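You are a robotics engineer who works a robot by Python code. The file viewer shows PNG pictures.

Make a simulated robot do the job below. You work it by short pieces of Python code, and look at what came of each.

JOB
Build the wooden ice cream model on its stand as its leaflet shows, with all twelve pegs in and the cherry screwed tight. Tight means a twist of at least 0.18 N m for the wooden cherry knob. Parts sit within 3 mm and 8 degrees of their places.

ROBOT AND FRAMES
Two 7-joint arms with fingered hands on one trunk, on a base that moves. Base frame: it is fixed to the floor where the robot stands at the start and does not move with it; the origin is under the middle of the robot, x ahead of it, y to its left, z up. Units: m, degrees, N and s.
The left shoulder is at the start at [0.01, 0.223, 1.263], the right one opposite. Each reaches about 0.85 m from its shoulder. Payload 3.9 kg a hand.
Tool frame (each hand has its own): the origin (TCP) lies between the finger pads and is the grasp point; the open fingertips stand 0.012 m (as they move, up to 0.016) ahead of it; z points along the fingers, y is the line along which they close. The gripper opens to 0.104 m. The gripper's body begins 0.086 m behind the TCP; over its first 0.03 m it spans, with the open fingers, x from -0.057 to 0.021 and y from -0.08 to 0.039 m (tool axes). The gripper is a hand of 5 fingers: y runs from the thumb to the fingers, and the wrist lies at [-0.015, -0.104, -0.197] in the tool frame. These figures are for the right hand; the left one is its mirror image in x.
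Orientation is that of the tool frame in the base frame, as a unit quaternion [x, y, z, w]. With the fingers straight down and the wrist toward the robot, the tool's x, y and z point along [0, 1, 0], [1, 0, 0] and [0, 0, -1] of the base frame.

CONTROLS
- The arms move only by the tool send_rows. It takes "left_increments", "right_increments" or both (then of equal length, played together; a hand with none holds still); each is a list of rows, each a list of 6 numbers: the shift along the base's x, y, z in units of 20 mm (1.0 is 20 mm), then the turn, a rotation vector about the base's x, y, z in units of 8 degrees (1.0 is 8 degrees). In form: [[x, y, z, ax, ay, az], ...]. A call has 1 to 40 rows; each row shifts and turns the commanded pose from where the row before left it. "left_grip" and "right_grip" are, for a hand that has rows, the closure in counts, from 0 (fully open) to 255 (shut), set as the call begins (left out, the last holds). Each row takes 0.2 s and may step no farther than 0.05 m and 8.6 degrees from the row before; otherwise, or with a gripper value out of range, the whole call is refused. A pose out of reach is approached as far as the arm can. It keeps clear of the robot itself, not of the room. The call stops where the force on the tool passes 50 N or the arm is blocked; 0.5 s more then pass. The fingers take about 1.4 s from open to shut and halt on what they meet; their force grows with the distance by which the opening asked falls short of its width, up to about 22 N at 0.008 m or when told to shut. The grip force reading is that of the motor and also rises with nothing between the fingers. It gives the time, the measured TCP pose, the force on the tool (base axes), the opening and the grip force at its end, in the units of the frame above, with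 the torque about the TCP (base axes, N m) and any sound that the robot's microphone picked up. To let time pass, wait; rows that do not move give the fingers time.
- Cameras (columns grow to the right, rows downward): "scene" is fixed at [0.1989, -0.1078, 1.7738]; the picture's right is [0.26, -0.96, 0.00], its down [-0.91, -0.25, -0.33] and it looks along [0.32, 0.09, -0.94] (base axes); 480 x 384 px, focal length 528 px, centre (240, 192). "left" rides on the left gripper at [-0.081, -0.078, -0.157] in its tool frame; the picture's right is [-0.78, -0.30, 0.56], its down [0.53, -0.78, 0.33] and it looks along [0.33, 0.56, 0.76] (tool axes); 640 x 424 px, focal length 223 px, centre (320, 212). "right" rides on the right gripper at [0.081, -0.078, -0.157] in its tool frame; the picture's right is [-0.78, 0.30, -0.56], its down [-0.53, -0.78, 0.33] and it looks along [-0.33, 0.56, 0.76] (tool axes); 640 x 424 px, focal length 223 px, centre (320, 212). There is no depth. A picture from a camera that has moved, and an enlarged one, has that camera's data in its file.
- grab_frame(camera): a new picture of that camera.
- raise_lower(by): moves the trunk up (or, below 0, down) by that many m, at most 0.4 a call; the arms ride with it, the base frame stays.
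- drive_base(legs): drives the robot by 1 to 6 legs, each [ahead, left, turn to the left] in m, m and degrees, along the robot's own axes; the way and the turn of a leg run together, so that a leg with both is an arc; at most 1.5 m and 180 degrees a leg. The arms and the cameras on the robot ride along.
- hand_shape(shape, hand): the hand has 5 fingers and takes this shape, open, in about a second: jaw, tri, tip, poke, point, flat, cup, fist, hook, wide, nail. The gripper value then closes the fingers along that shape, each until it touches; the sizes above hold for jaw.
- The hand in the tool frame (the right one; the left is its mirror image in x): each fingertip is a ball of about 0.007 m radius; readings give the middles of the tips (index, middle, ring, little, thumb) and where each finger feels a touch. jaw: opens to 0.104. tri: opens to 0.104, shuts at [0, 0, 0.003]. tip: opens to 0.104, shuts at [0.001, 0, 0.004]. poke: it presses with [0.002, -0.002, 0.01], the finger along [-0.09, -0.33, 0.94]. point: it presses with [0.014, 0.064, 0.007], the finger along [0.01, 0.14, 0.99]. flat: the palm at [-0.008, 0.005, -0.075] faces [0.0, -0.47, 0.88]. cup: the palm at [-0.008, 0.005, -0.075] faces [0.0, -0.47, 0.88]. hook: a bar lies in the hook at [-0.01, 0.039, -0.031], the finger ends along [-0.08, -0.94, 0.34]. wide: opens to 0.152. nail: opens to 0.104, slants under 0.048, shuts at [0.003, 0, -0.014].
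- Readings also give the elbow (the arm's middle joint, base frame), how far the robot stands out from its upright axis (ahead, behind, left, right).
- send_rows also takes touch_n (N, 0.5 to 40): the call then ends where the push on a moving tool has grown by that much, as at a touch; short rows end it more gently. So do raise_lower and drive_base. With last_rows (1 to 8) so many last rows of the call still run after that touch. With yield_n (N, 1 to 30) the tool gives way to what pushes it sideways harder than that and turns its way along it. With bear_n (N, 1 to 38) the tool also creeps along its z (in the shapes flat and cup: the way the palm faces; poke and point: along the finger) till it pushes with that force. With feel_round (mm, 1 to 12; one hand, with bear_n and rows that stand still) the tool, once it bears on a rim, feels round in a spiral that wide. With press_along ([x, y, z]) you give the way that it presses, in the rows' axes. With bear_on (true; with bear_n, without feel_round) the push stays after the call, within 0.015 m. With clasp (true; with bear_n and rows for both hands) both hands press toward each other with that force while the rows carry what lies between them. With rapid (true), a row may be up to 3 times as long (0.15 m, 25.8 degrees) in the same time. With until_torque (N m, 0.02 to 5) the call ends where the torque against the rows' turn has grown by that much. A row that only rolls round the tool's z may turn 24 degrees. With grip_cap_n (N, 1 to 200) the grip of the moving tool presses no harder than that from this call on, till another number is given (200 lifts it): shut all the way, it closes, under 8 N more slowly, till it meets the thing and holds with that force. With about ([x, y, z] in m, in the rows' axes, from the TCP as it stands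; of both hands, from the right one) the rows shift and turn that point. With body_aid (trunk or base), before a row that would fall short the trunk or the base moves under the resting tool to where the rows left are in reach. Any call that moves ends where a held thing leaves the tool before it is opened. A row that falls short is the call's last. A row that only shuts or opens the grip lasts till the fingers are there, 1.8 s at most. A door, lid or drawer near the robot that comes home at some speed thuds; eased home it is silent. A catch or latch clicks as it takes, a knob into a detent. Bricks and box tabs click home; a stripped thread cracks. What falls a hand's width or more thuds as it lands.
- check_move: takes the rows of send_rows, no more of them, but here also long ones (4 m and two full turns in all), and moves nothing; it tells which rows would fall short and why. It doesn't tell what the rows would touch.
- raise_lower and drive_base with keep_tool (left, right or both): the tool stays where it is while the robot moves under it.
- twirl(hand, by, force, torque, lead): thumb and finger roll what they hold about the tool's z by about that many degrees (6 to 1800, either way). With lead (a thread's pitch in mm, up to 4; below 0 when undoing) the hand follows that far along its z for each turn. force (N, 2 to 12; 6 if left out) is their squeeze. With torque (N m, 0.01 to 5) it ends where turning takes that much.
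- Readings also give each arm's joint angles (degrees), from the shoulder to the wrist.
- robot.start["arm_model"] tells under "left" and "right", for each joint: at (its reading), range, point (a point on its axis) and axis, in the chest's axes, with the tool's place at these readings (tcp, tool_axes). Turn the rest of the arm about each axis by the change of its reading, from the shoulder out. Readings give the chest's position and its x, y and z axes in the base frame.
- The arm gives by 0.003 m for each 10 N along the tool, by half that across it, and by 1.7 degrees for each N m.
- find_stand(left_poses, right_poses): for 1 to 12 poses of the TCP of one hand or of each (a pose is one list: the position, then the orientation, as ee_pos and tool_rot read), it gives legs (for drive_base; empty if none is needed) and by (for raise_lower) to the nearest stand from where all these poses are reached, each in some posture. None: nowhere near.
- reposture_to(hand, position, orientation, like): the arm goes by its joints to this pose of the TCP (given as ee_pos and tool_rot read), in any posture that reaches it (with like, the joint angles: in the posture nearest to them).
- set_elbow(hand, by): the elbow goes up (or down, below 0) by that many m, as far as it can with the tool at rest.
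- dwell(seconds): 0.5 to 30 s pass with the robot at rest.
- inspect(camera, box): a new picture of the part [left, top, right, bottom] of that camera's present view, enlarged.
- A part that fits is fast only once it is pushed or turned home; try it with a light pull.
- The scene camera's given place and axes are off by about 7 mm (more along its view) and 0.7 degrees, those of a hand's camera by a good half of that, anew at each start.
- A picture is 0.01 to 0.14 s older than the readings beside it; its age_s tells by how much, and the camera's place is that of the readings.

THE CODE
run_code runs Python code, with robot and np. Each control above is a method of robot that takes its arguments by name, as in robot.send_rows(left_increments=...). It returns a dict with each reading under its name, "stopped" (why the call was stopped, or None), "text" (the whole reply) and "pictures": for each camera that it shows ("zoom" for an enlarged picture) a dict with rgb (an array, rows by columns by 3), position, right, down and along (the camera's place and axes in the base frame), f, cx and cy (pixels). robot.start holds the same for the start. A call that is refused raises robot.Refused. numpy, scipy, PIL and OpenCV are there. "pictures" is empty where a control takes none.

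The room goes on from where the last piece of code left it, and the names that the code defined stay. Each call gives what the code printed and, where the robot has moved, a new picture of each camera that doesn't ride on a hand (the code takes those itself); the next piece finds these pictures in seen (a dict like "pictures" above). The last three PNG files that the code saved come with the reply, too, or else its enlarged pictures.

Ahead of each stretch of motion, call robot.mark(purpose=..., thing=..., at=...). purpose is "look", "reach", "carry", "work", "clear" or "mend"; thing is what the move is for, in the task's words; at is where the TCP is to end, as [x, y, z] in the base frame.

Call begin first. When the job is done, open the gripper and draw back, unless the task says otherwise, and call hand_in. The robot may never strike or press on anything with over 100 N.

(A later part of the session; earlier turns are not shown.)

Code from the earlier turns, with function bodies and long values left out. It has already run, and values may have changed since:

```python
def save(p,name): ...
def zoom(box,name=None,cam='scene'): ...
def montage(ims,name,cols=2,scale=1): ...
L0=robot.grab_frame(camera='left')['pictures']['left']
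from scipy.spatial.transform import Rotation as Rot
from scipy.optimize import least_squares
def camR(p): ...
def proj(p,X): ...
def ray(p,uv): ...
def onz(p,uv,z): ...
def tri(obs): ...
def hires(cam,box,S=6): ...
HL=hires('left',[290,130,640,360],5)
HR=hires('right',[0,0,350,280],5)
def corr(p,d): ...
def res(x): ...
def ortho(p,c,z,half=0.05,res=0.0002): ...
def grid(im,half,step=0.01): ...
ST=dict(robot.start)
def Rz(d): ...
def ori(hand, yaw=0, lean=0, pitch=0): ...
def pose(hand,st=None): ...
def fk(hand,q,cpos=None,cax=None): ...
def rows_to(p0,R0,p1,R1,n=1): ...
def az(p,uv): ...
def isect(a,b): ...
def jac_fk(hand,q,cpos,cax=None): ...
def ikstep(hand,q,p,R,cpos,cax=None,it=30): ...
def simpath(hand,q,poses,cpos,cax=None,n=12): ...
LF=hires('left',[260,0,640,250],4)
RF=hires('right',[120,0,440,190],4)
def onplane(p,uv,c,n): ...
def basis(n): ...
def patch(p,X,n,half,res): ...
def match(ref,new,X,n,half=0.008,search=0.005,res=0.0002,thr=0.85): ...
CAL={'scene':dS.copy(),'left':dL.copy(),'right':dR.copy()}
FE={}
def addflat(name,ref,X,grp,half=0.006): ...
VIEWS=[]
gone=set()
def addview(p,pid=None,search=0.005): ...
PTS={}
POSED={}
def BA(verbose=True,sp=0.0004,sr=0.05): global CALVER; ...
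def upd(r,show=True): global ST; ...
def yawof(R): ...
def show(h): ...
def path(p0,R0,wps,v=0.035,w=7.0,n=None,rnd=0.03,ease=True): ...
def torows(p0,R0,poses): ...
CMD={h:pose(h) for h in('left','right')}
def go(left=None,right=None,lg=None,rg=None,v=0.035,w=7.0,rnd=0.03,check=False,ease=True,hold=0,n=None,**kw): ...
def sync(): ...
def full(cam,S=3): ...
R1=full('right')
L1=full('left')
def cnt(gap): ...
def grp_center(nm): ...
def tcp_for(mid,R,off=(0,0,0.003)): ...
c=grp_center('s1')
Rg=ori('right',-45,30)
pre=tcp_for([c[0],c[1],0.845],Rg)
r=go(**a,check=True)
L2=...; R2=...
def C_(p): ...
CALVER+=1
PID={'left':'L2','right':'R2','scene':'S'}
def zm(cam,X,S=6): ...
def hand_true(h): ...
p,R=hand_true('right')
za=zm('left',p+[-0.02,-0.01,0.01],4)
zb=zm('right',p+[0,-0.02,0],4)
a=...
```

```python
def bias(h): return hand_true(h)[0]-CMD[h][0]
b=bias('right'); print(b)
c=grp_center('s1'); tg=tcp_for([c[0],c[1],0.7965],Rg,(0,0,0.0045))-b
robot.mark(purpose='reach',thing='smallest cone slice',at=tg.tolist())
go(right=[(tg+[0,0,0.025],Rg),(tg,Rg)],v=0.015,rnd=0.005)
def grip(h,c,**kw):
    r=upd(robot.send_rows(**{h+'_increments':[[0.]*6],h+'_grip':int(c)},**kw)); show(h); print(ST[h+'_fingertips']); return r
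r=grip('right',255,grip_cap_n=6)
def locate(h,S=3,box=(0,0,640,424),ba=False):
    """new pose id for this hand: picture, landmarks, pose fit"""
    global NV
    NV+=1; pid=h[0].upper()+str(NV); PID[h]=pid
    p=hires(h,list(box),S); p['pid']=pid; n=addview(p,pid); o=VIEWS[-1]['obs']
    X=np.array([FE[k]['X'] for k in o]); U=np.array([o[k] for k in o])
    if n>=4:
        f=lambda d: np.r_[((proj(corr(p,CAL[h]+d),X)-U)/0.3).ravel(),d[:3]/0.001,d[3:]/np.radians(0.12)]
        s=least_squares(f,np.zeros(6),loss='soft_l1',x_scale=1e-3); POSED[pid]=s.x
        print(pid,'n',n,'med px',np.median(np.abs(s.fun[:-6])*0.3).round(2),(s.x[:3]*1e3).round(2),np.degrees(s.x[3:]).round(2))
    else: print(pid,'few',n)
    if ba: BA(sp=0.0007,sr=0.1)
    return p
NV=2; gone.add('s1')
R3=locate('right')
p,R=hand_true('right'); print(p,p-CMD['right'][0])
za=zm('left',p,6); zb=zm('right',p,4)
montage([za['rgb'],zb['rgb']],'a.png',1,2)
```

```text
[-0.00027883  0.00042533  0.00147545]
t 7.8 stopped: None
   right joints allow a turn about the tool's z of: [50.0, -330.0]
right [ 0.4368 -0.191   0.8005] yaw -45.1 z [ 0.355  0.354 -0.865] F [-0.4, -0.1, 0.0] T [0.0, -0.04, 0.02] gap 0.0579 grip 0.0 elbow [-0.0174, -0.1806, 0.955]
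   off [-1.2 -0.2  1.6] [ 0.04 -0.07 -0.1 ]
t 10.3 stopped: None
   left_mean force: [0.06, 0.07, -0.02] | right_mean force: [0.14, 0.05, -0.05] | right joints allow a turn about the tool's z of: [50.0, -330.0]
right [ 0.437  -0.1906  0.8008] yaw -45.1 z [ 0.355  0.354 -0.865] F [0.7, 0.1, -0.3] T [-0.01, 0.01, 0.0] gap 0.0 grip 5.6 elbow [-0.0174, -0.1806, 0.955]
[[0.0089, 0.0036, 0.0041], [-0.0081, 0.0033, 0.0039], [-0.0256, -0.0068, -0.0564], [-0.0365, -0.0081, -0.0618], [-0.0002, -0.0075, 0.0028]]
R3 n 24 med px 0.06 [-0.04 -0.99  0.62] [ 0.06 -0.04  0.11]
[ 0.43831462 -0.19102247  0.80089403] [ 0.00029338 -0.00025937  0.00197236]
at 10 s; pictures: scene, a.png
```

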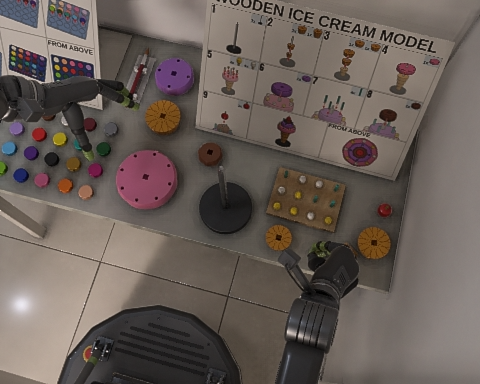

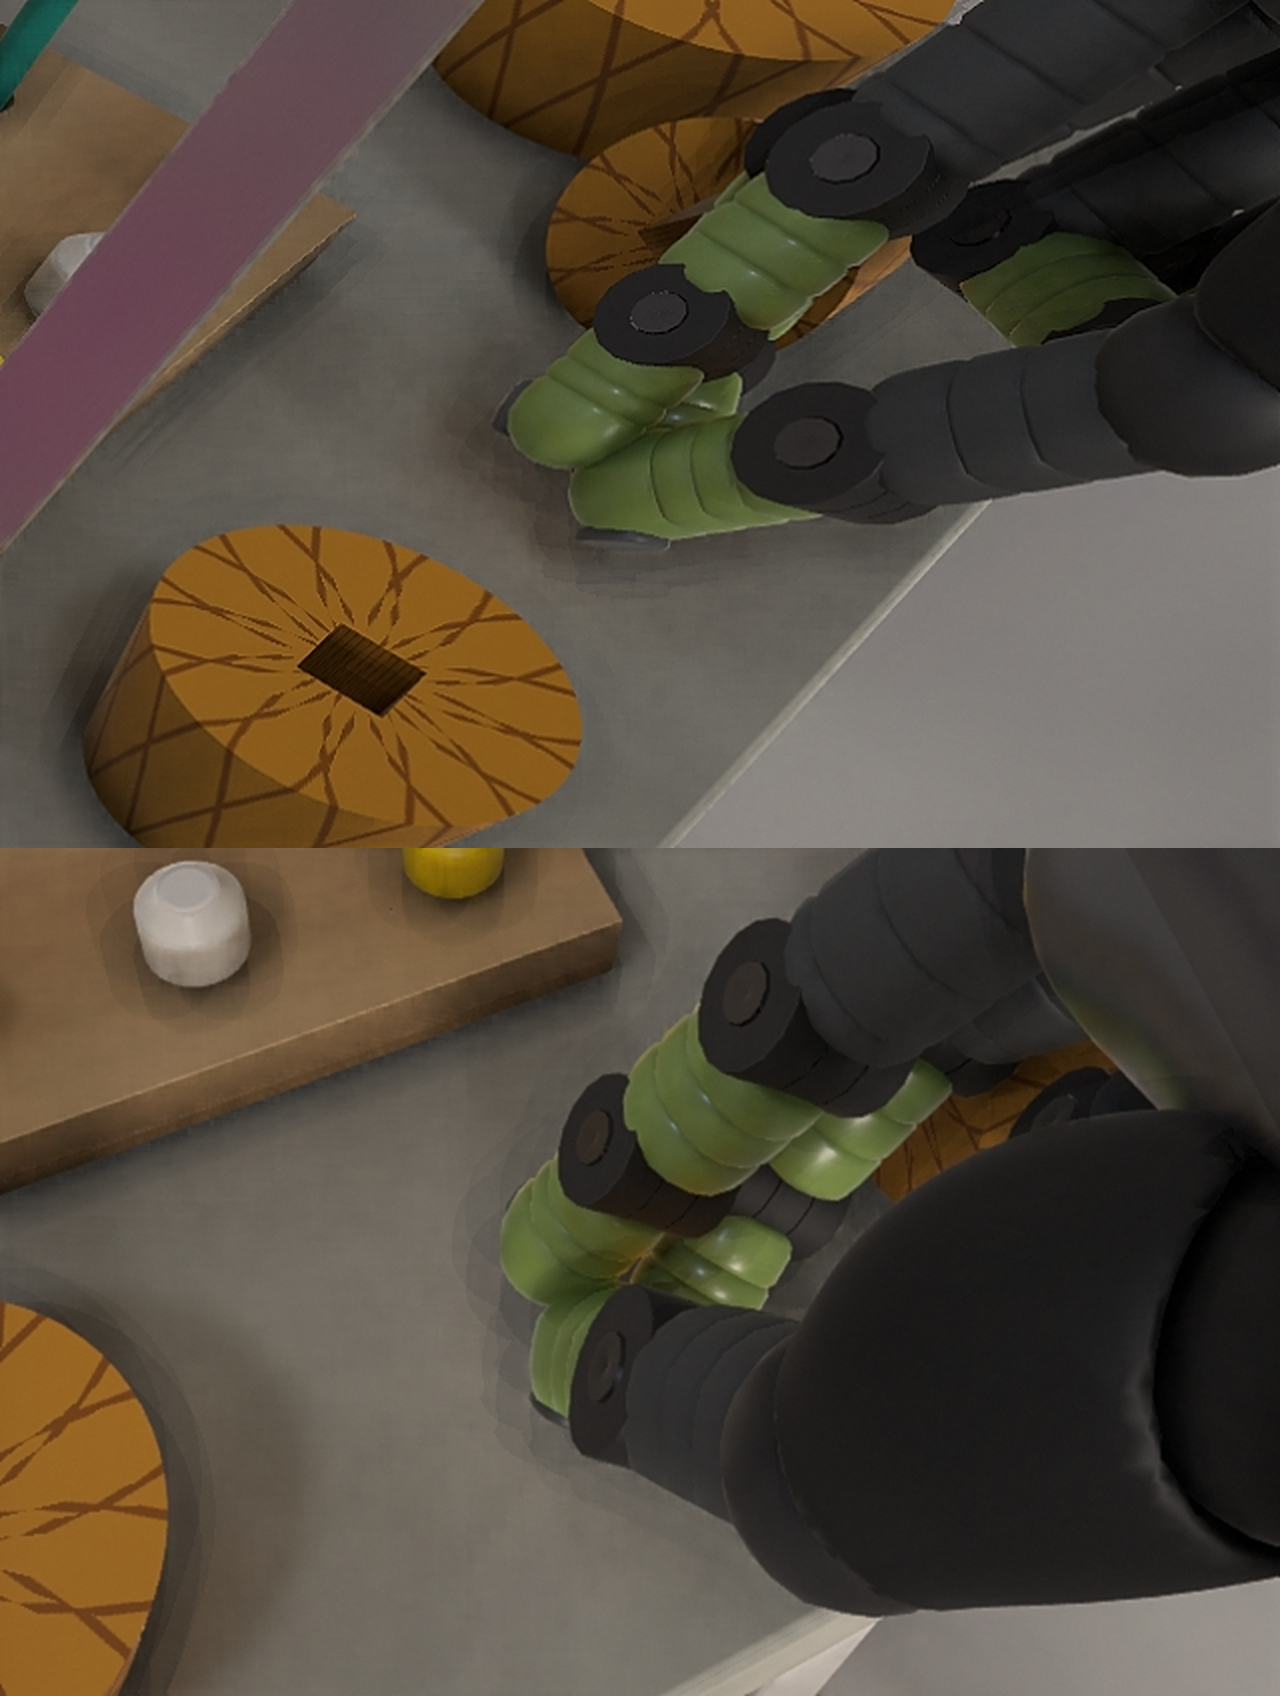

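```python
zs=zm('scene',(0.44,-0.22,0.8),6); za=zm('left',(0.44,-0.225,0.8),6)
montage([zs['rgb'],za['rgb']],'a.png',1,2)
print(r['text'])
```

```text
t: 10.3
left_ee_pos: [0.5185, 0.2111, 0.951]
left_tool_rot: [0.792, 0.553, -0.212, 0.148]
left_ft_force: [0.3, -0.2, -1.1]
left_mean force: [0.06, 0.07, -0.02]
left_ft_torque: [0.02, 0.01, -0.03]
left_finger_gap: 0.1037
left_grasp_force: 0.1
left_shape: jaw
left_fingertips: [[-0.006, 0.0576, 0.0037], [0.0112, 0.0589, 0.0033], [0.0279, 0.0606, 0.0002], [0.0431, 0.0567, -0.0189], [0.0, -0.0586, 0.002]]
left_joint angles: [47.7, 45.8, -60.1, 102.6, 67.4, -47.0, 36.4]
left_elbow: [0.2445, 0.5644, 1.1068]
right_ee_pos: [0.437, -0.1906, 0.8008]
right_tool_rot: [0.893, 0.369, 0.24, -0.099]
right_ft_force: [0.7, 0.1, -0.3]
right_mean force: [0.14, 0.05, -0.05]
right_ft_torque: [-0.01, 0.01, 0.0]
right_finger_gap: 0.0
right_grasp_force: 5.6
right_shape: tri
right_fingertips: [[0.0089, 0.0036, 0.0041], [-0.0081, 0.0033, 0.0039], [-0.0256, -0.0068, -0.0564], [-0.0365, -0.0081, -0.0618], [-0.0002, -0.0075, 0.0028]]
right_joint angles: [-17.8, 13.8, 7.2, 112.2, 5.7, -49.9, 57.2]
right_elbow: [-0.0174, -0.1806, 0.955]
right joints allow a turn about the tool's z of: [50.0, -330.0]
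trunk travel left (down, up): [-0.377, 0.014]
robot x, y, heading: [0.0479, 0.1214, 0.0]
stands out: [0.553, 0.314, 0.524, 0.395]
chest position: [0.0209, 0.1212, 1.2621]
chest axes: [[1.0, 0.0, -0.0014], [0.0, 1.0, -0.0001], [0.0014, 0.0001, 1.0]]
at 10 s; pictures: a.png
```

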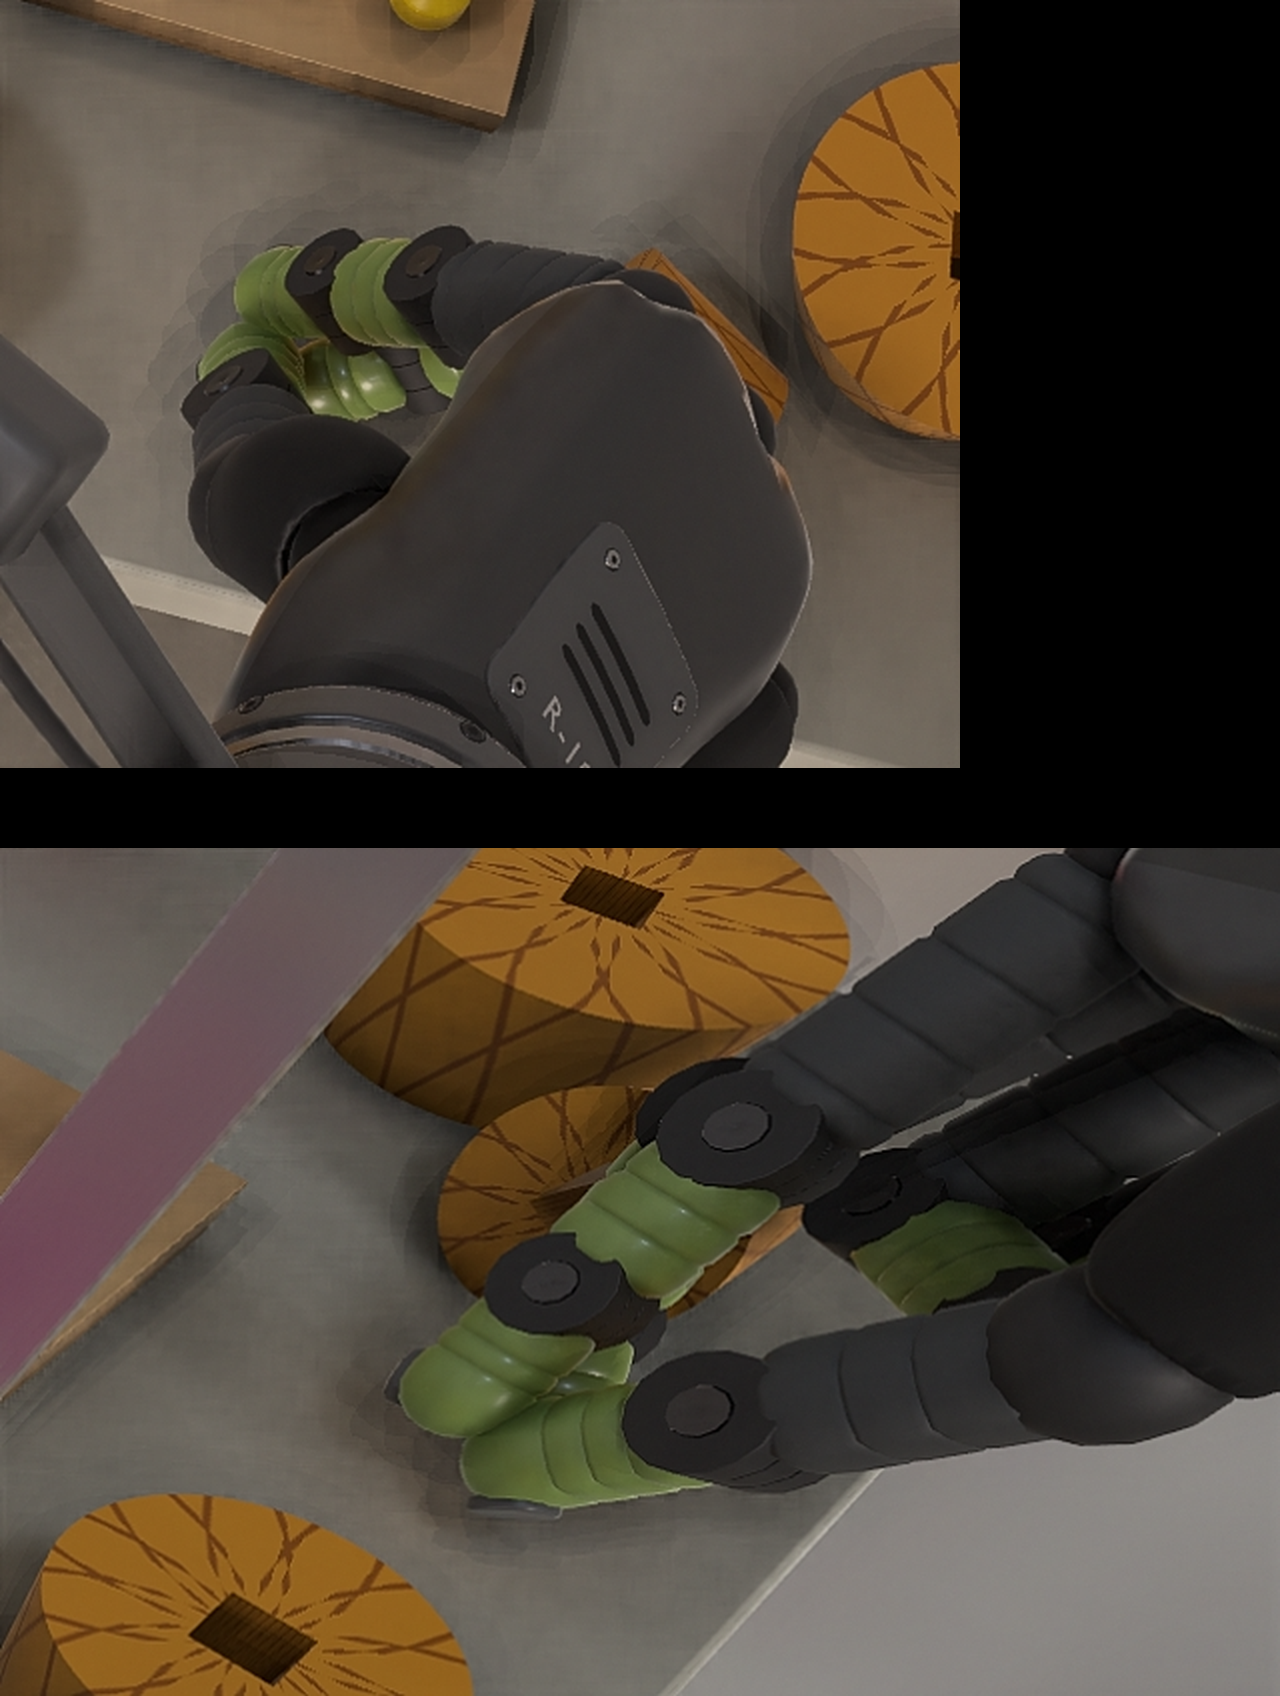

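```python
p0,R0c=CMD['right']
robot.mark(purpose='mend',thing='smallest cone slice',at=(p0+[0,0.01,0.055]).tolist())
go(right=[(p0+[0.002,0.005,0.02],R0c),(p0+[0,0.01,0.055],R0c)],v=0.012,rnd=0.005)
R4=locate('right')
zs=zm('scene',(0.44,-0.24,0.8),6); za=zm('left',(0.44,-0.24,0.8),6); zb=zm('right',(0.44,-0.24,0.8),5)
montage([zs['rgb'],za['rgb'],zb['rgb']],'a.png',2,1.5)
```

```text
t 12.3 stopped: None
   right joints allow a turn about the tool's z of: [80.0, -330.0]
right [ 0.4379 -0.1801  0.855 ] yaw -45.1 z [ 0.355  0.354 -0.865] F [0.1, 0.6, -0.2] T [0.0, -0.04, -0.01] gap 0.0 grip 6.4 elbow [-0.0127, -0.1818, 0.9532]
   off [-0.1  0.7  1.1] [ 0.04 -0.07 -0.1 ]
R4 n 43 med px 0.04 [ 0.65 -0.86 -0.85] [-0.03  0.01  0.17]
at 12 s; pictures: scene, a.png
```

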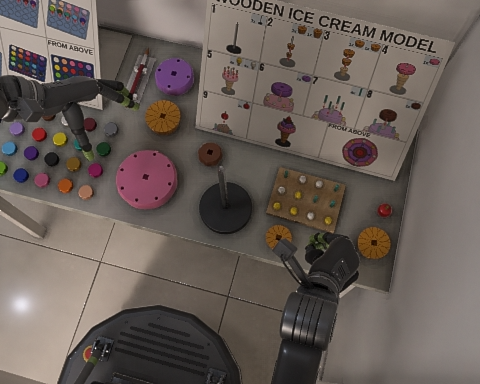

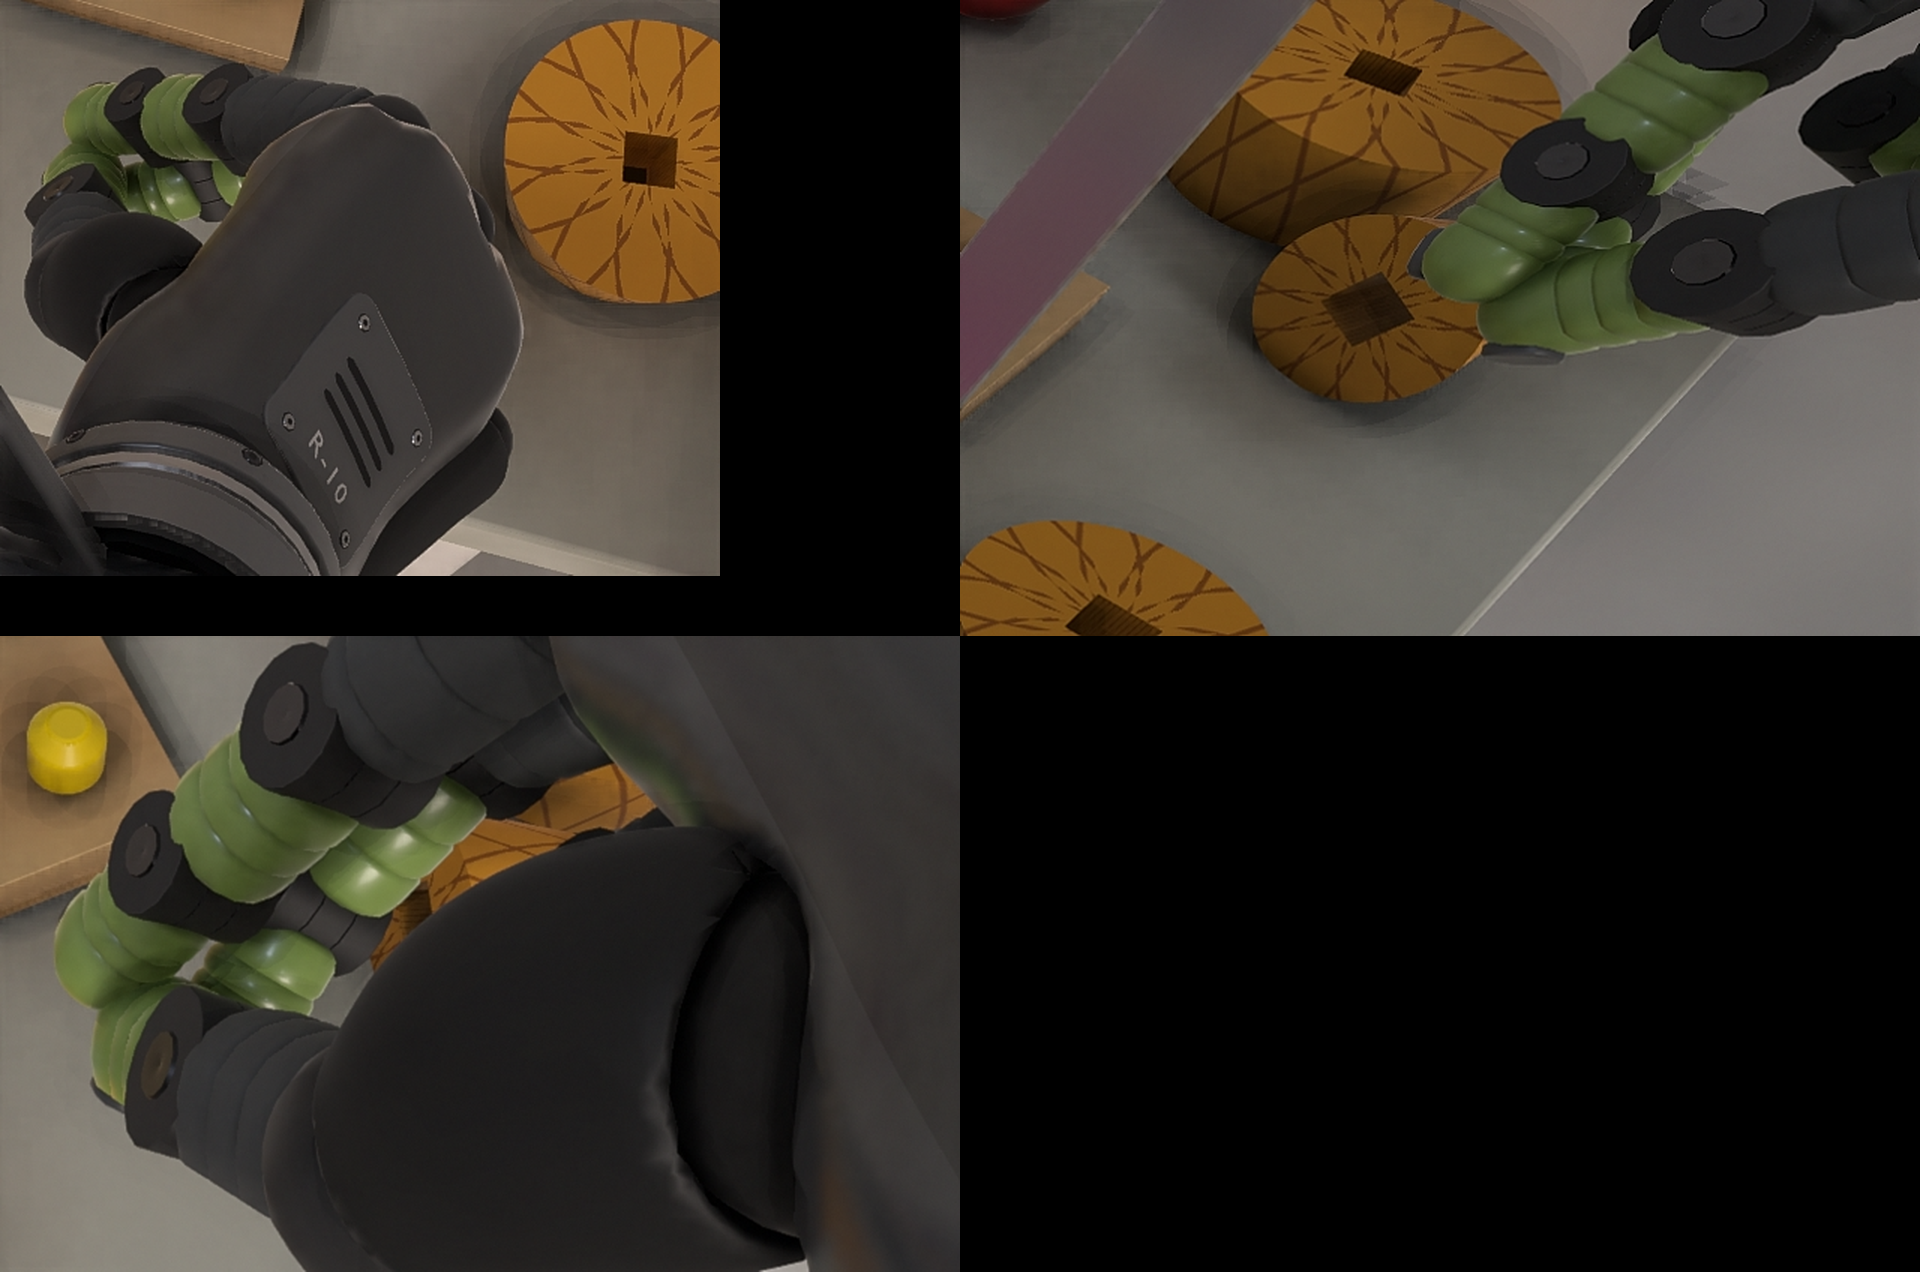

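```python
HOLE=0.0107
def sq(h=HOLE): return np.array([[1,1,0],[1,-1,0],[-1,-1,0],[-1,1,0]])*h/2
def fit_face(views,rad,c0,R0,extra=None,hole=HOLE):
    """views: (cam, corners list, rim list). Face frame: z outward normal"""
    def un(x): return c0+x[:3],Rot.from_rotvec(x[3:6]).as_matrix()@R0
    def f(x):
        c,R=un(x); r=[]
        for cam,cor,rim in views:
            P=proj(cam,c+sq(hole)@R.T)
            for uv in cor:
                d=P-uv; r+=list(d[np.argmin((d**2).sum(1))])
            if len(rim):
                a=np.linspace(0,2*np.pi,361); Q=proj(cam,c+np.c_[np.cos(a),np.sin(a),0*a]*rad@R.T)
                for uv in rim:
                    i=np.argmin(((Q[:-1]-uv)**2).sum(1)); t=Q[i+1]-Q[i-1 if i else -2]; t/=np.linalg.norm(t)
                    r.append((uv[0]-Q[i,0])*t[1]-(uv[1]-Q[i,1])*t[0])
        if extra: r+=list(extra(c,R))
        return np.array(r)
    s=least_squares(f,np.zeros(6),x_scale=[1e-3]*3+[0.02]*3,diff_step=None)
    c,R=un(s.x); sd=np.sqrt(np.diag(np.linalg.pinv(s.jac.T@s.jac)))*max(0.4,np.sqrt(np.mean(s.fun**2)))
    print('fit rms',np.sqrt(np.mean(s.fun**2)).round(2),'c',c.round(4),'n',R[:,2].round(3),'sd',(sd[:3]*1e3).round(2),np.degrees(sd[3:]).round(2))
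    return c,R
T=lambda L,o=(960,0),s=1.5:[(np.array(p,float)-o)/s for p in L]
cor=T([(1323,302),(1382,272),(1414,315),(1354,346)]); rim=T([(1252,312),(1270,265),(1310,232),(1390,214),(1365,402),(1300,386),(1262,350),(1420,391),(1470,358)])
def frame(n,spin=0):
    n=np.array(n,float); n/=np.linalg.norm(n); a=np.cross([0,0,1.],n); a/=np.linalg.norm(a)
    return np.c_[a,np.cross(n,a),n]@Rz(spin)
for sp_ in (0,30,60):
    c1,R1f=fit_face([(C_(za),cor,rim)],0.0188,np.array([0.45,-0.228,0.797]),frame((0.49,0.85,0.19),sp_),extra=lambda c,R:[(c[2]-0.7967)/0.0005,(R[2,2]-0.186)/0.01])
    print(R1f.round(3))
print(grp_center('s3'),PTS['s3_0'],[k for k in PTS if k.startswith('s3')])
```

```text
fit rms 0.58 c [ 0.4508 -0.2376  0.7967] n [0.279 0.941 0.193] sd [0.05 0.41 0.28] [0.38 0.61 0.64]
[[-0.904 -0.323  0.279]
 [ 0.325 -0.097  0.941]
 [-0.276  0.942  0.193]]
fit rms 8.18 c [ 0.4516 -0.2351  0.7962] n [0.371 0.915 0.159] sd [0.73 5.89 3.99] [6.01 8.38 7.03]
[[-0.842  0.392  0.371]
 [ 0.259 -0.309  0.915]
 [ 0.474  0.866  0.159]]
fit rms 0.58 c [ 0.4508 -0.2376  0.7967] n [0.279 0.941 0.193] sd [0.05 0.41 0.28] [0.44 0.58 0.64]
[[-0.323  0.904  0.279]
 [-0.097 -0.325  0.941]
 [ 0.942  0.276  0.193]]
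[ 0.48661243 -0.27778526  0.80823429] [ 0.50001383 -0.28941648  0.8082599 ] ['s3_0', 's3_1', 's3_2']
at 12 s; pictures: none, as the robot has not moved
```

```python
n1=R1f[:,2]; yaw1=np.degrees(np.arctan2(n1[1],n1[0]))-90
Rg=ori('right',yaw1,-33); mid=c1-0.008*n1
pre=tcp_for(mid,Rg,(0.001,0,0.045))
robot.mark(purpose='mend',thing='smallest cone slice',at=pre.tolist())
r=upd(robot.hand_shape(shape='tip',hand='right')); print(ST['right_fingertips'])
a=dict(right=[(pre+[0,0,0.02],Rg),(pre,Rg)])
r=go(**a,check=True)
if 'short' not in r['text']:
    go(**a,rg=cnt(0.046)); print(ST['right_fingertips'])
    R5=locate('right',ba=True)
    zs=zm('scene',(0.45,-0.24,0.8),6); za=zm('left',(0.45,-0.24,0.8),6); zb=zm('right',(0.45,-0.24,0.8),4)
    montage([zs['rgb'],za['rgb'],zb['rgb']],'a.png',2,1.5)
```

```text
t 13.2 stopped: None
[[0.0009, 0.0572, 0.0022], [-0.0082, -0.0041, -0.0464], [-0.0248, -0.0069, -0.0567], [-0.0359, -0.0082, -0.0648], [-0.0003, -0.0574, 0.0024]]
13 every row is in reach
right fingertips at the last pose, as now bent (base frame): [[0.51, -0.239, 0.832], [0.455, -0.204, 0.878], [0.451, -0.21, 0.896], [0.448, -0.215, 0.908], [0.399, -0.207, 0.833]]
t 16.2 stopped: None
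   right joints allow a turn about the tool's z of: [170.0, -230.0]
right [ 0.455  -0.2227  0.8343] yaw -16.73 z [-0.154 -0.52  -0.84 ] F [-0.5, -0.5, 0.1] T [-0.01, -0.04, 0.01] gap 0.0457 grip 0.0 elbow [0.1164, -0.2387, 0.9678]
   off [-0.3 -0.3  0.8] [ 0.09 -0.22 -0.2 ]
[[-0.0006, 0.0294, 0.0044], [-0.0092, -0.0034, -0.0471], [-0.0252, -0.007, -0.0549], [-0.0362, -0.0081, -0.0615], [-0.0001, -0.0308, 0.0034]]
R5 n 22 med px 0.07 [-0.13  0.21 -0.78] [0.12 0.09 0.1 ]
median px 0.06 n 741 out 0
scene [ 6.57  4.44 -7.44] [-0.317 -0.506  0.258] sd [1.1  1.13 2.17] [0.062 0.057 0.081]
left [-1.45 -5.75  3.12] [ 0.003 -0.028 -0.109] sd [1.05 0.88 1.  ] [0.083 0.074 0.09 ]
right [-1.38 -2.35 -4.18] [-0.033  0.216  0.165] sd [0.57 0.65 0.99] [0.07  0.061 0.077]
{'T': np.float64(0.8177), 'brown': np.float64(0.8063), 'pink': np.float64(0.8124), 'slice': np.float64(0.8083)} post [ 0.4795 -0.      1.0056] [1.06 0.74 2.4 ]
  L2 [-0.12  0.12 -0.15] [ 0.016  0.023 -0.043]
  R0 [-0.53 -0.22 -0.34] [-0.035  0.095 -0.045]
  R1 [-0.12  0.27  1.07] [-0.052 -0.078 -0.067]
  R2 [ 0.22  0.38 -0.49] [ 0.003 -0.02  -0.051]
  R3 [-0.18 -0.59  0.78] [ 0.04  -0.024  0.05 ]
  R4 [ 0.52 -0.31 -0.58] [-0.018  0.009  0.127]
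  R5 [ 0.02  0.35 -0.66] [0.059 0.041 0.004]
  S [ 0.  0. -0.] [-0. -0.  0.]
at 16 s; pictures: scene, a.png
```

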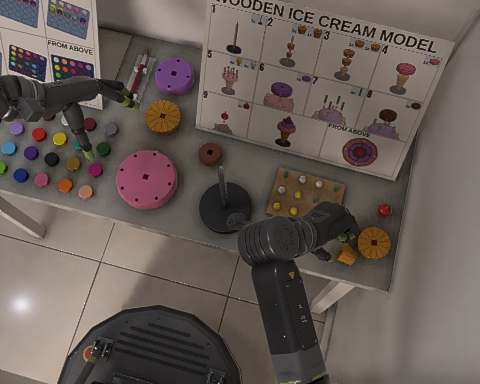

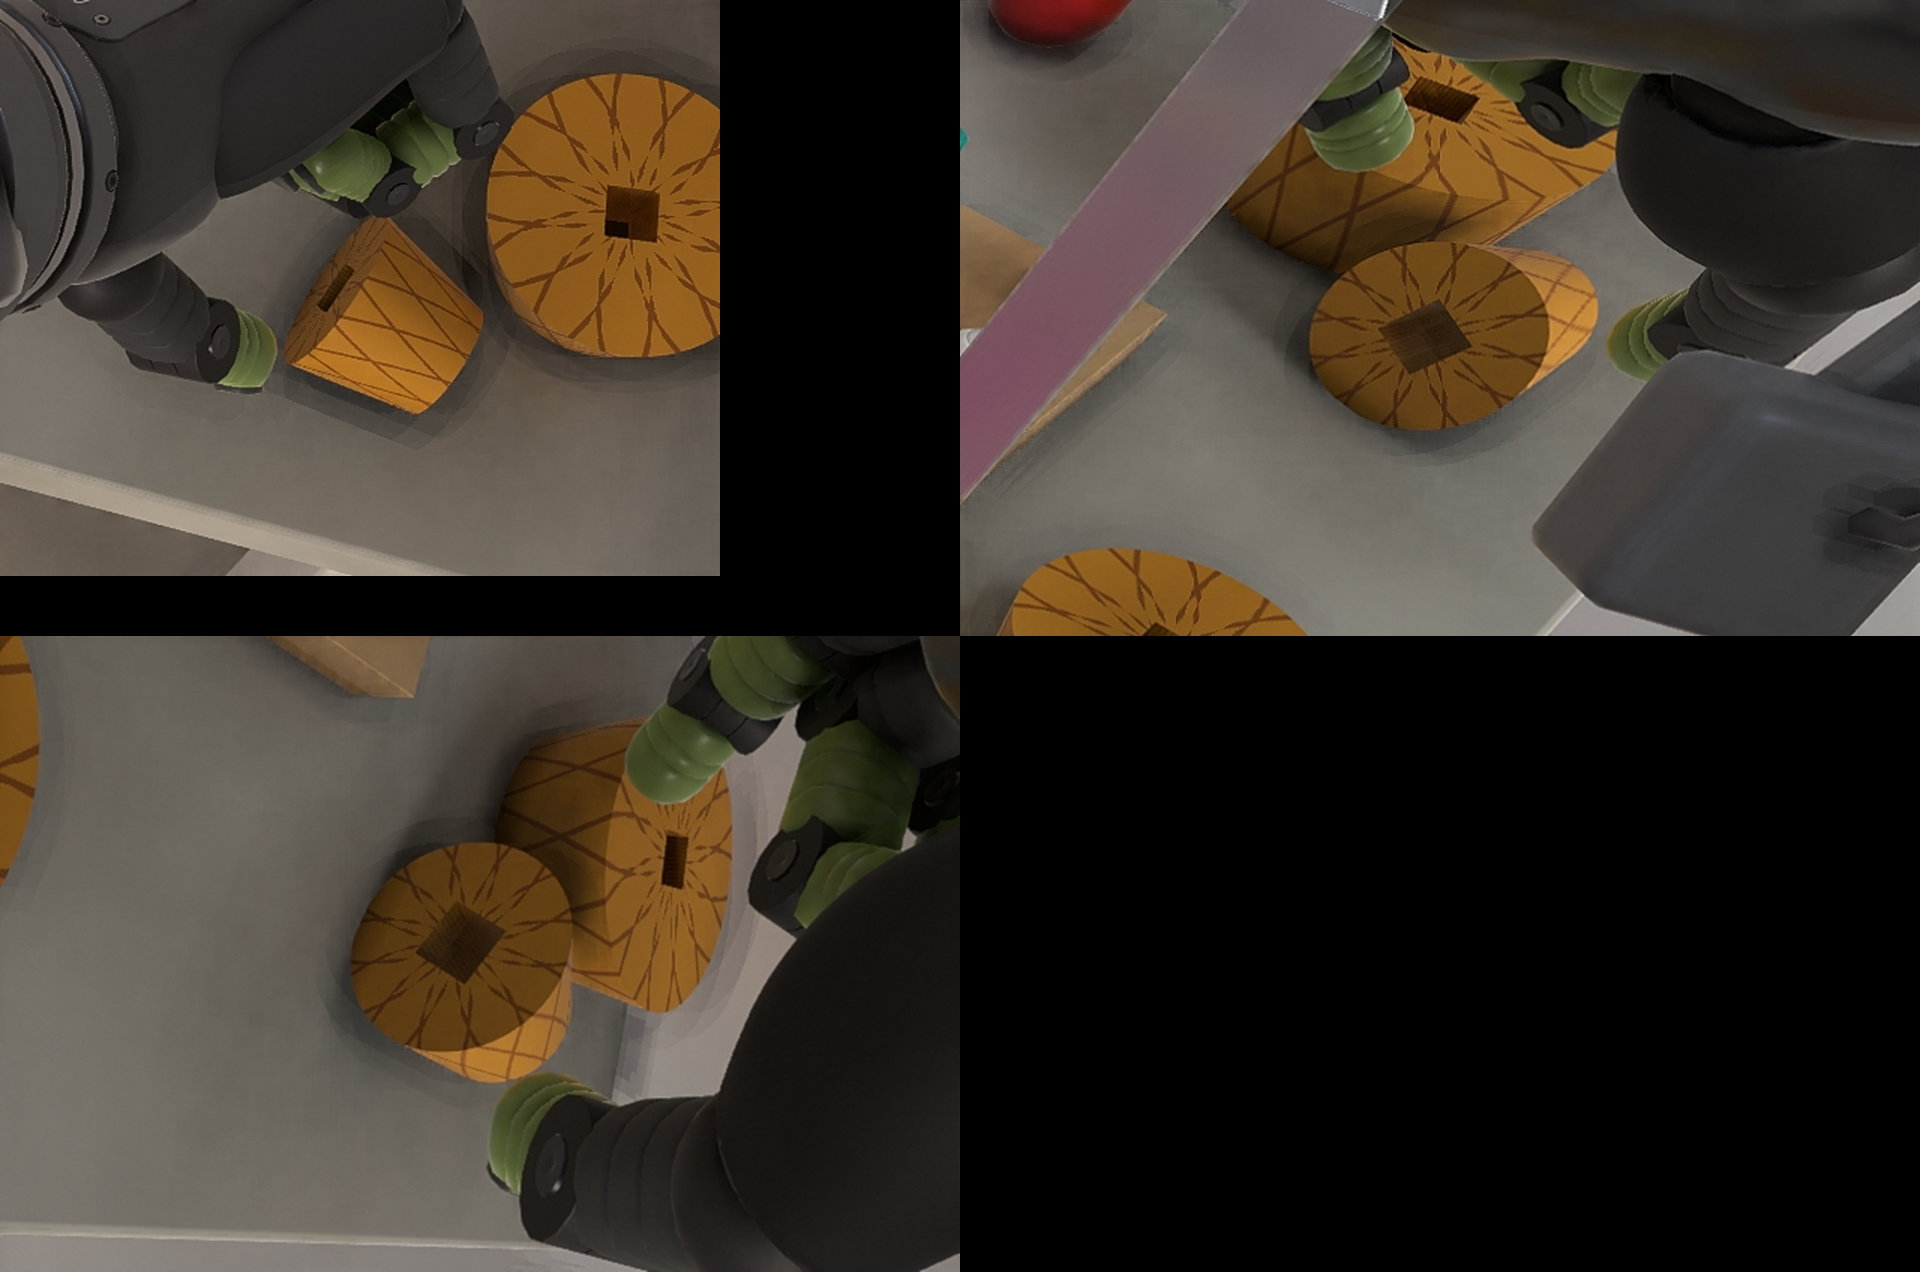

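```python
corL=T([(1380,329),(1438,299),(1471,342),(1411,374)]); rimL=T([(1309,340),(1330,290),(1380,252),(1445,242),(1510,263),(1549,330),(1520,395),(1470,423),(1420,430),(1345,405)])
corR=T([(461,902),(504,931),(464,984),(416,952)],(0,636)); rimR=T([(351,960),(380,890),(430,853),(487,842),(550,865),(573,920),(545,995),(490,1040),(440,1051),(375,1022)],(0,636))
rimS=T([(285,350),(383,218)],(0,0)); 
c1,R1f=fit_face([(C_(za),corL,rimL),(C_(zb),corR,rimR)],0.0188,c1,R1f)
p,R=hand_true('right'); print(p-CMD['right'][0])
X,e=tri([(C_(za),T([(1548,120)])[0]),(C_(zb),T([(780,858)],(0,636))[0])]); print('mid DIP hub',R.T@(X-p),e)
X,e=tri([(C_(za),T([(1360,128)])[0]),(C_(zb),T([(666,762)],(0,636))[0])]); print('index',R.T@(X-p),e)
cs3=np.mean([tri([(C_(zs),T([a],(0,0))[0]),(C_(za),T([b])[0])])[0] for a,b in [((607,185),(1424,77)),((605,237),(1479,101))]],0); print(cs3)
cs3=onz(C_(zs),T([(632,213)],(0,0))[0],0.8083); print('s3',cs3)
n1=R1f[:,2]
for d in (0.006,0.008,0.01):
    m=c1-d*n1; y=Rg[:,1]
    print(d,m.round(4),[np.linalg.norm((m+y*k-cs3)[:2]).round(4) for k in (0.024,0.027,0.030)])
```

```text
fit rms 1.07 c [ 0.4507 -0.233   0.7995] n [0.295 0.943 0.156] sd [0.08 0.7  0.47] [0.77 0.76 0.72]
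[-0.00058124  0.00010026  0.00125479]
mid DIP hub [-0.0002881   0.00257339 -0.03230412] [np.float64(0.0002840095275955372), np.float64(0.00028400952759558863)]
index [-0.00205082  0.0328399   0.00967952] [np.float64(0.00020949873576349185), np.float64(0.00020949873576341346)]
[ 0.47823815 -0.28379829  0.81419727]
s3 [ 0.47975172 -0.28991521  0.8083    ]
0.006 [ 0.4489 -0.2386  0.7985] [np.float64(0.0451), np.float64(0.0439), np.float64(0.0428)]
0.008 [ 0.4483 -0.2405  0.7982] [np.float64(0.0434), np.float64(0.0421), np.float64(0.0409)]
0.01 [ 0.4477 -0.2424  0.7979] [np.float64(0.0417), np.float64(0.0403), np.float64(0.0391)]
at 16 s; pictures: none, as the robot has not moved
```

```python
z2=zm('scene',(0.447,-0.24,0.8),6)
montage([z2['rgb'][100:330,130:380]],'a.png',1,5)
print(tri([(C_(zs),T([(336,288)],(0,0))[0]),(C_(za),np.mean(corL,0)),(C_(zb),np.mean(corR,0))]))
print(tri([(C_(zs),T([(336,288)],(0,0))[0]),(C_(zb),np.mean(corR,0))]))
print(tri([(C_(zs),T([(336,288)],(0,0))[0]),(C_(za),np.mean(corL,0))]))
for rad,hole in [(0.0188,0.0107),(0.019,0.0108),(0.0191,0.0108)]:
    fit_face([(C_(za),corL,rimL),(C_(zb),corR,rimR)],rad,c1,R1f,hole=hole)
    fit_face([(C_(zb),corR,rimR)],rad,c1,R1f,hole=hole)
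print(ST['left_ee_pos'],za['position'],L2['position'])
```

```text
(array([ 0.45066614, -0.23475395,  0.79839522]), [np.float64(4.217318163293188e-05), np.float64(8.322035329955982e-05), np.float64(6.326149021798955e-05)])
(array([ 0.45071863, -0.23477635,  0.79832171]), [np.float64(8.0269917096374e-06), np.float64(8.026991709682664e-06)])
(array([ 0.45063872, -0.23474837,  0.79846132]), [np.float64(5.101475617161247e-05), np.float64(5.101475617179262e-05)])
fit rms 1.07 c [ 0.4507 -0.233   0.7995] n [0.295 0.943 0.156] sd [0.08 0.7  0.47] [0.77 0.76 0.72]
fit rms 0.9 c [ 0.4509 -0.2343  0.7985] n [0.288 0.946 0.146] sd [0.17 1.18 0.77] [0.99 0.91 0.87]
fit rms 1.17 c [ 0.4507 -0.2336  0.799 ] n [0.305 0.942 0.142] sd [0.08 0.77 0.51] [0.82 0.82 0.75]
fit rms 0.9 c [ 0.4512 -0.2363  0.7972] n [0.288 0.946 0.146] sd [0.17 1.19 0.78] [0.99 0.91 0.87]
fit rms 1.24 c [ 0.4507 -0.2339  0.7988] n [0.309 0.942 0.135] sd [0.09 0.81 0.54] [0.85 0.87 0.78]
fit rms 0.91 c [ 0.4513 -0.2372  0.7966] n [0.288 0.946 0.145] sd [0.17 1.2  0.79] [1.   0.92 0.88]
[0.5187, 0.2109, 0.9507] [0.4489 0.2464 1.1276] [0.4481 0.246  1.1276]
at 16 s; pictures: a.png
```

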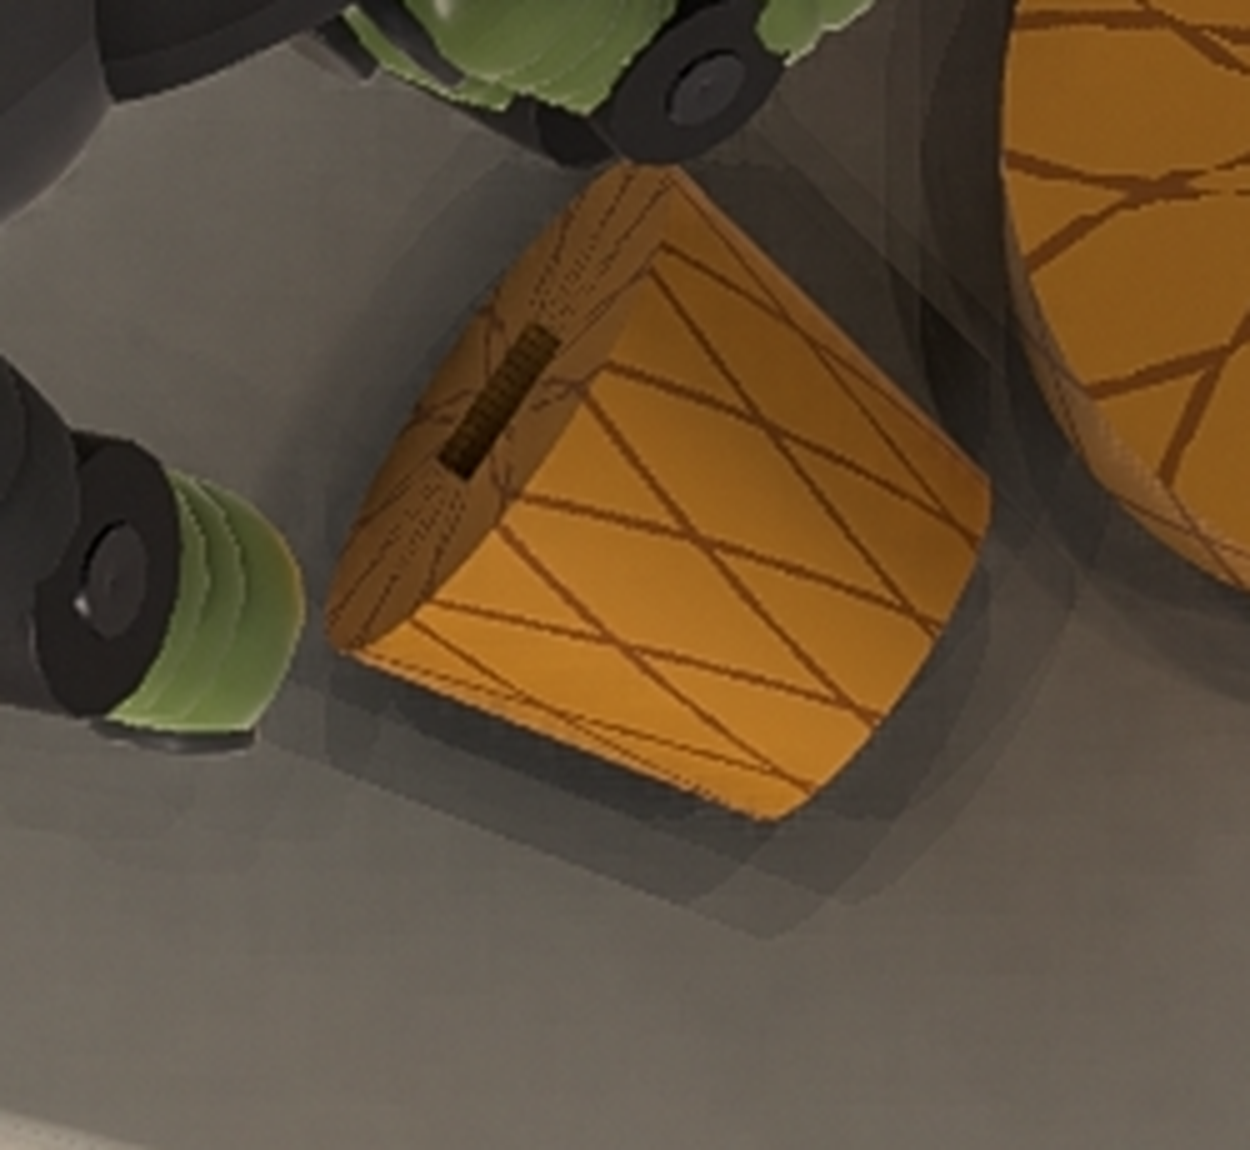

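```python
RAW={}
for v in VIEWS: RAW[str(v['pid'])]={k:v['p'][k] for k in('position','right','down','along')}
def C_(p):
    d=CAL[p['cam']].copy(); pid=p.get('pid')
    if pid in POSED and p['cam']!='scene':
        if pid not in RAW: RAW[pid]=[{k:v['p'][k] for k in('position','right','down','along')} for v in VIEWS if v['pid']==pid][0]
        p=dict(p); p.update(RAW[pid]); d=d+POSED[pid]
    return corr(p,d)
c1=np.array([0.4507,-0.2348,0.7984]); n1=np.array([0.29,0.94,0.18]); n1/=np.linalg.norm(n1)
b=bias('right'); mid=c1-0.0085*n1
tg=tcp_for(mid,Rg,(0,0,0.0045))-b
robot.mark(purpose='mend',thing='smallest cone slice',at=tg.tolist())
go(right=[(tg,Rg)],v=0.012)
r=grip('right',cnt(0.0305),grip_cap_n=5)
R6=locate('right'); L3=locate('left')
p,R=hand_true('right'); print(p-CMD['right'][0],hand_true('left')[0])
zs=zm('scene',p,6); za=zm('left',p,6); zb=zm('right',p,5)
montage([zs['rgb'],za['rgb'],zb['rgb']],'a.png',2,1.5)
```

```text
t 18.0 stopped: None
   right joints allow a turn about the tool's z of: [160.0, -230.0]
right [ 0.4501 -0.2397  0.8003] yaw -16.62 z [-0.152 -0.519 -0.841] F [0.9, 0.4, 0.4] T [0.01, 0.01, -0.01] gap 0.0457 grip 0.1 elbow [0.102, -0.2466, 0.9715]
   off [0.6 0.8 0.9] [ 0.18 -0.29 -0.09]
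t 19.4 stopped: None
   left_mean force: [0.09, 0.0, -0.17] | right_mean force: [0.21, -0.1, 0.27] | right_touch: [[0.0009, 0.017, 0.0031], -, -, -, [0.0011, -0.0171, 0.0025]] | right joints allow a turn about the tool's z of: [160.0, -230.0]
right [ 0.4501 -0.2398  0.8002] yaw -16.62 z [-0.152 -0.519 -0.841] F [-0.1, 0.6, -0.3] T [-0.02, -0.02, -0.04] gap 0.0336 grip 3.5 elbow [0.102, -0.2466, 0.9715]
[[-0.0006, 0.0229, 0.0047], [-0.0091, -0.0038, -0.0507], [-0.0255, -0.0072, -0.06], [-0.0369, -0.0079, -0.065], [-0.0003, -0.0231, 0.0027]]
R6 n 16 med px 0.07 [-0.09  0.71 -0.56] [ 0.08 -0.04 -0.02]
L7 n 80 med px 0.05 [0.32 0.01 0.54] [0.09 0.04 0.01]
[-1.55350308e-05  1.08502725e-03  8.59005093e-04] [0.51950883 0.21024437 0.94941495]
at 19 s; pictures: scene, a.png
```

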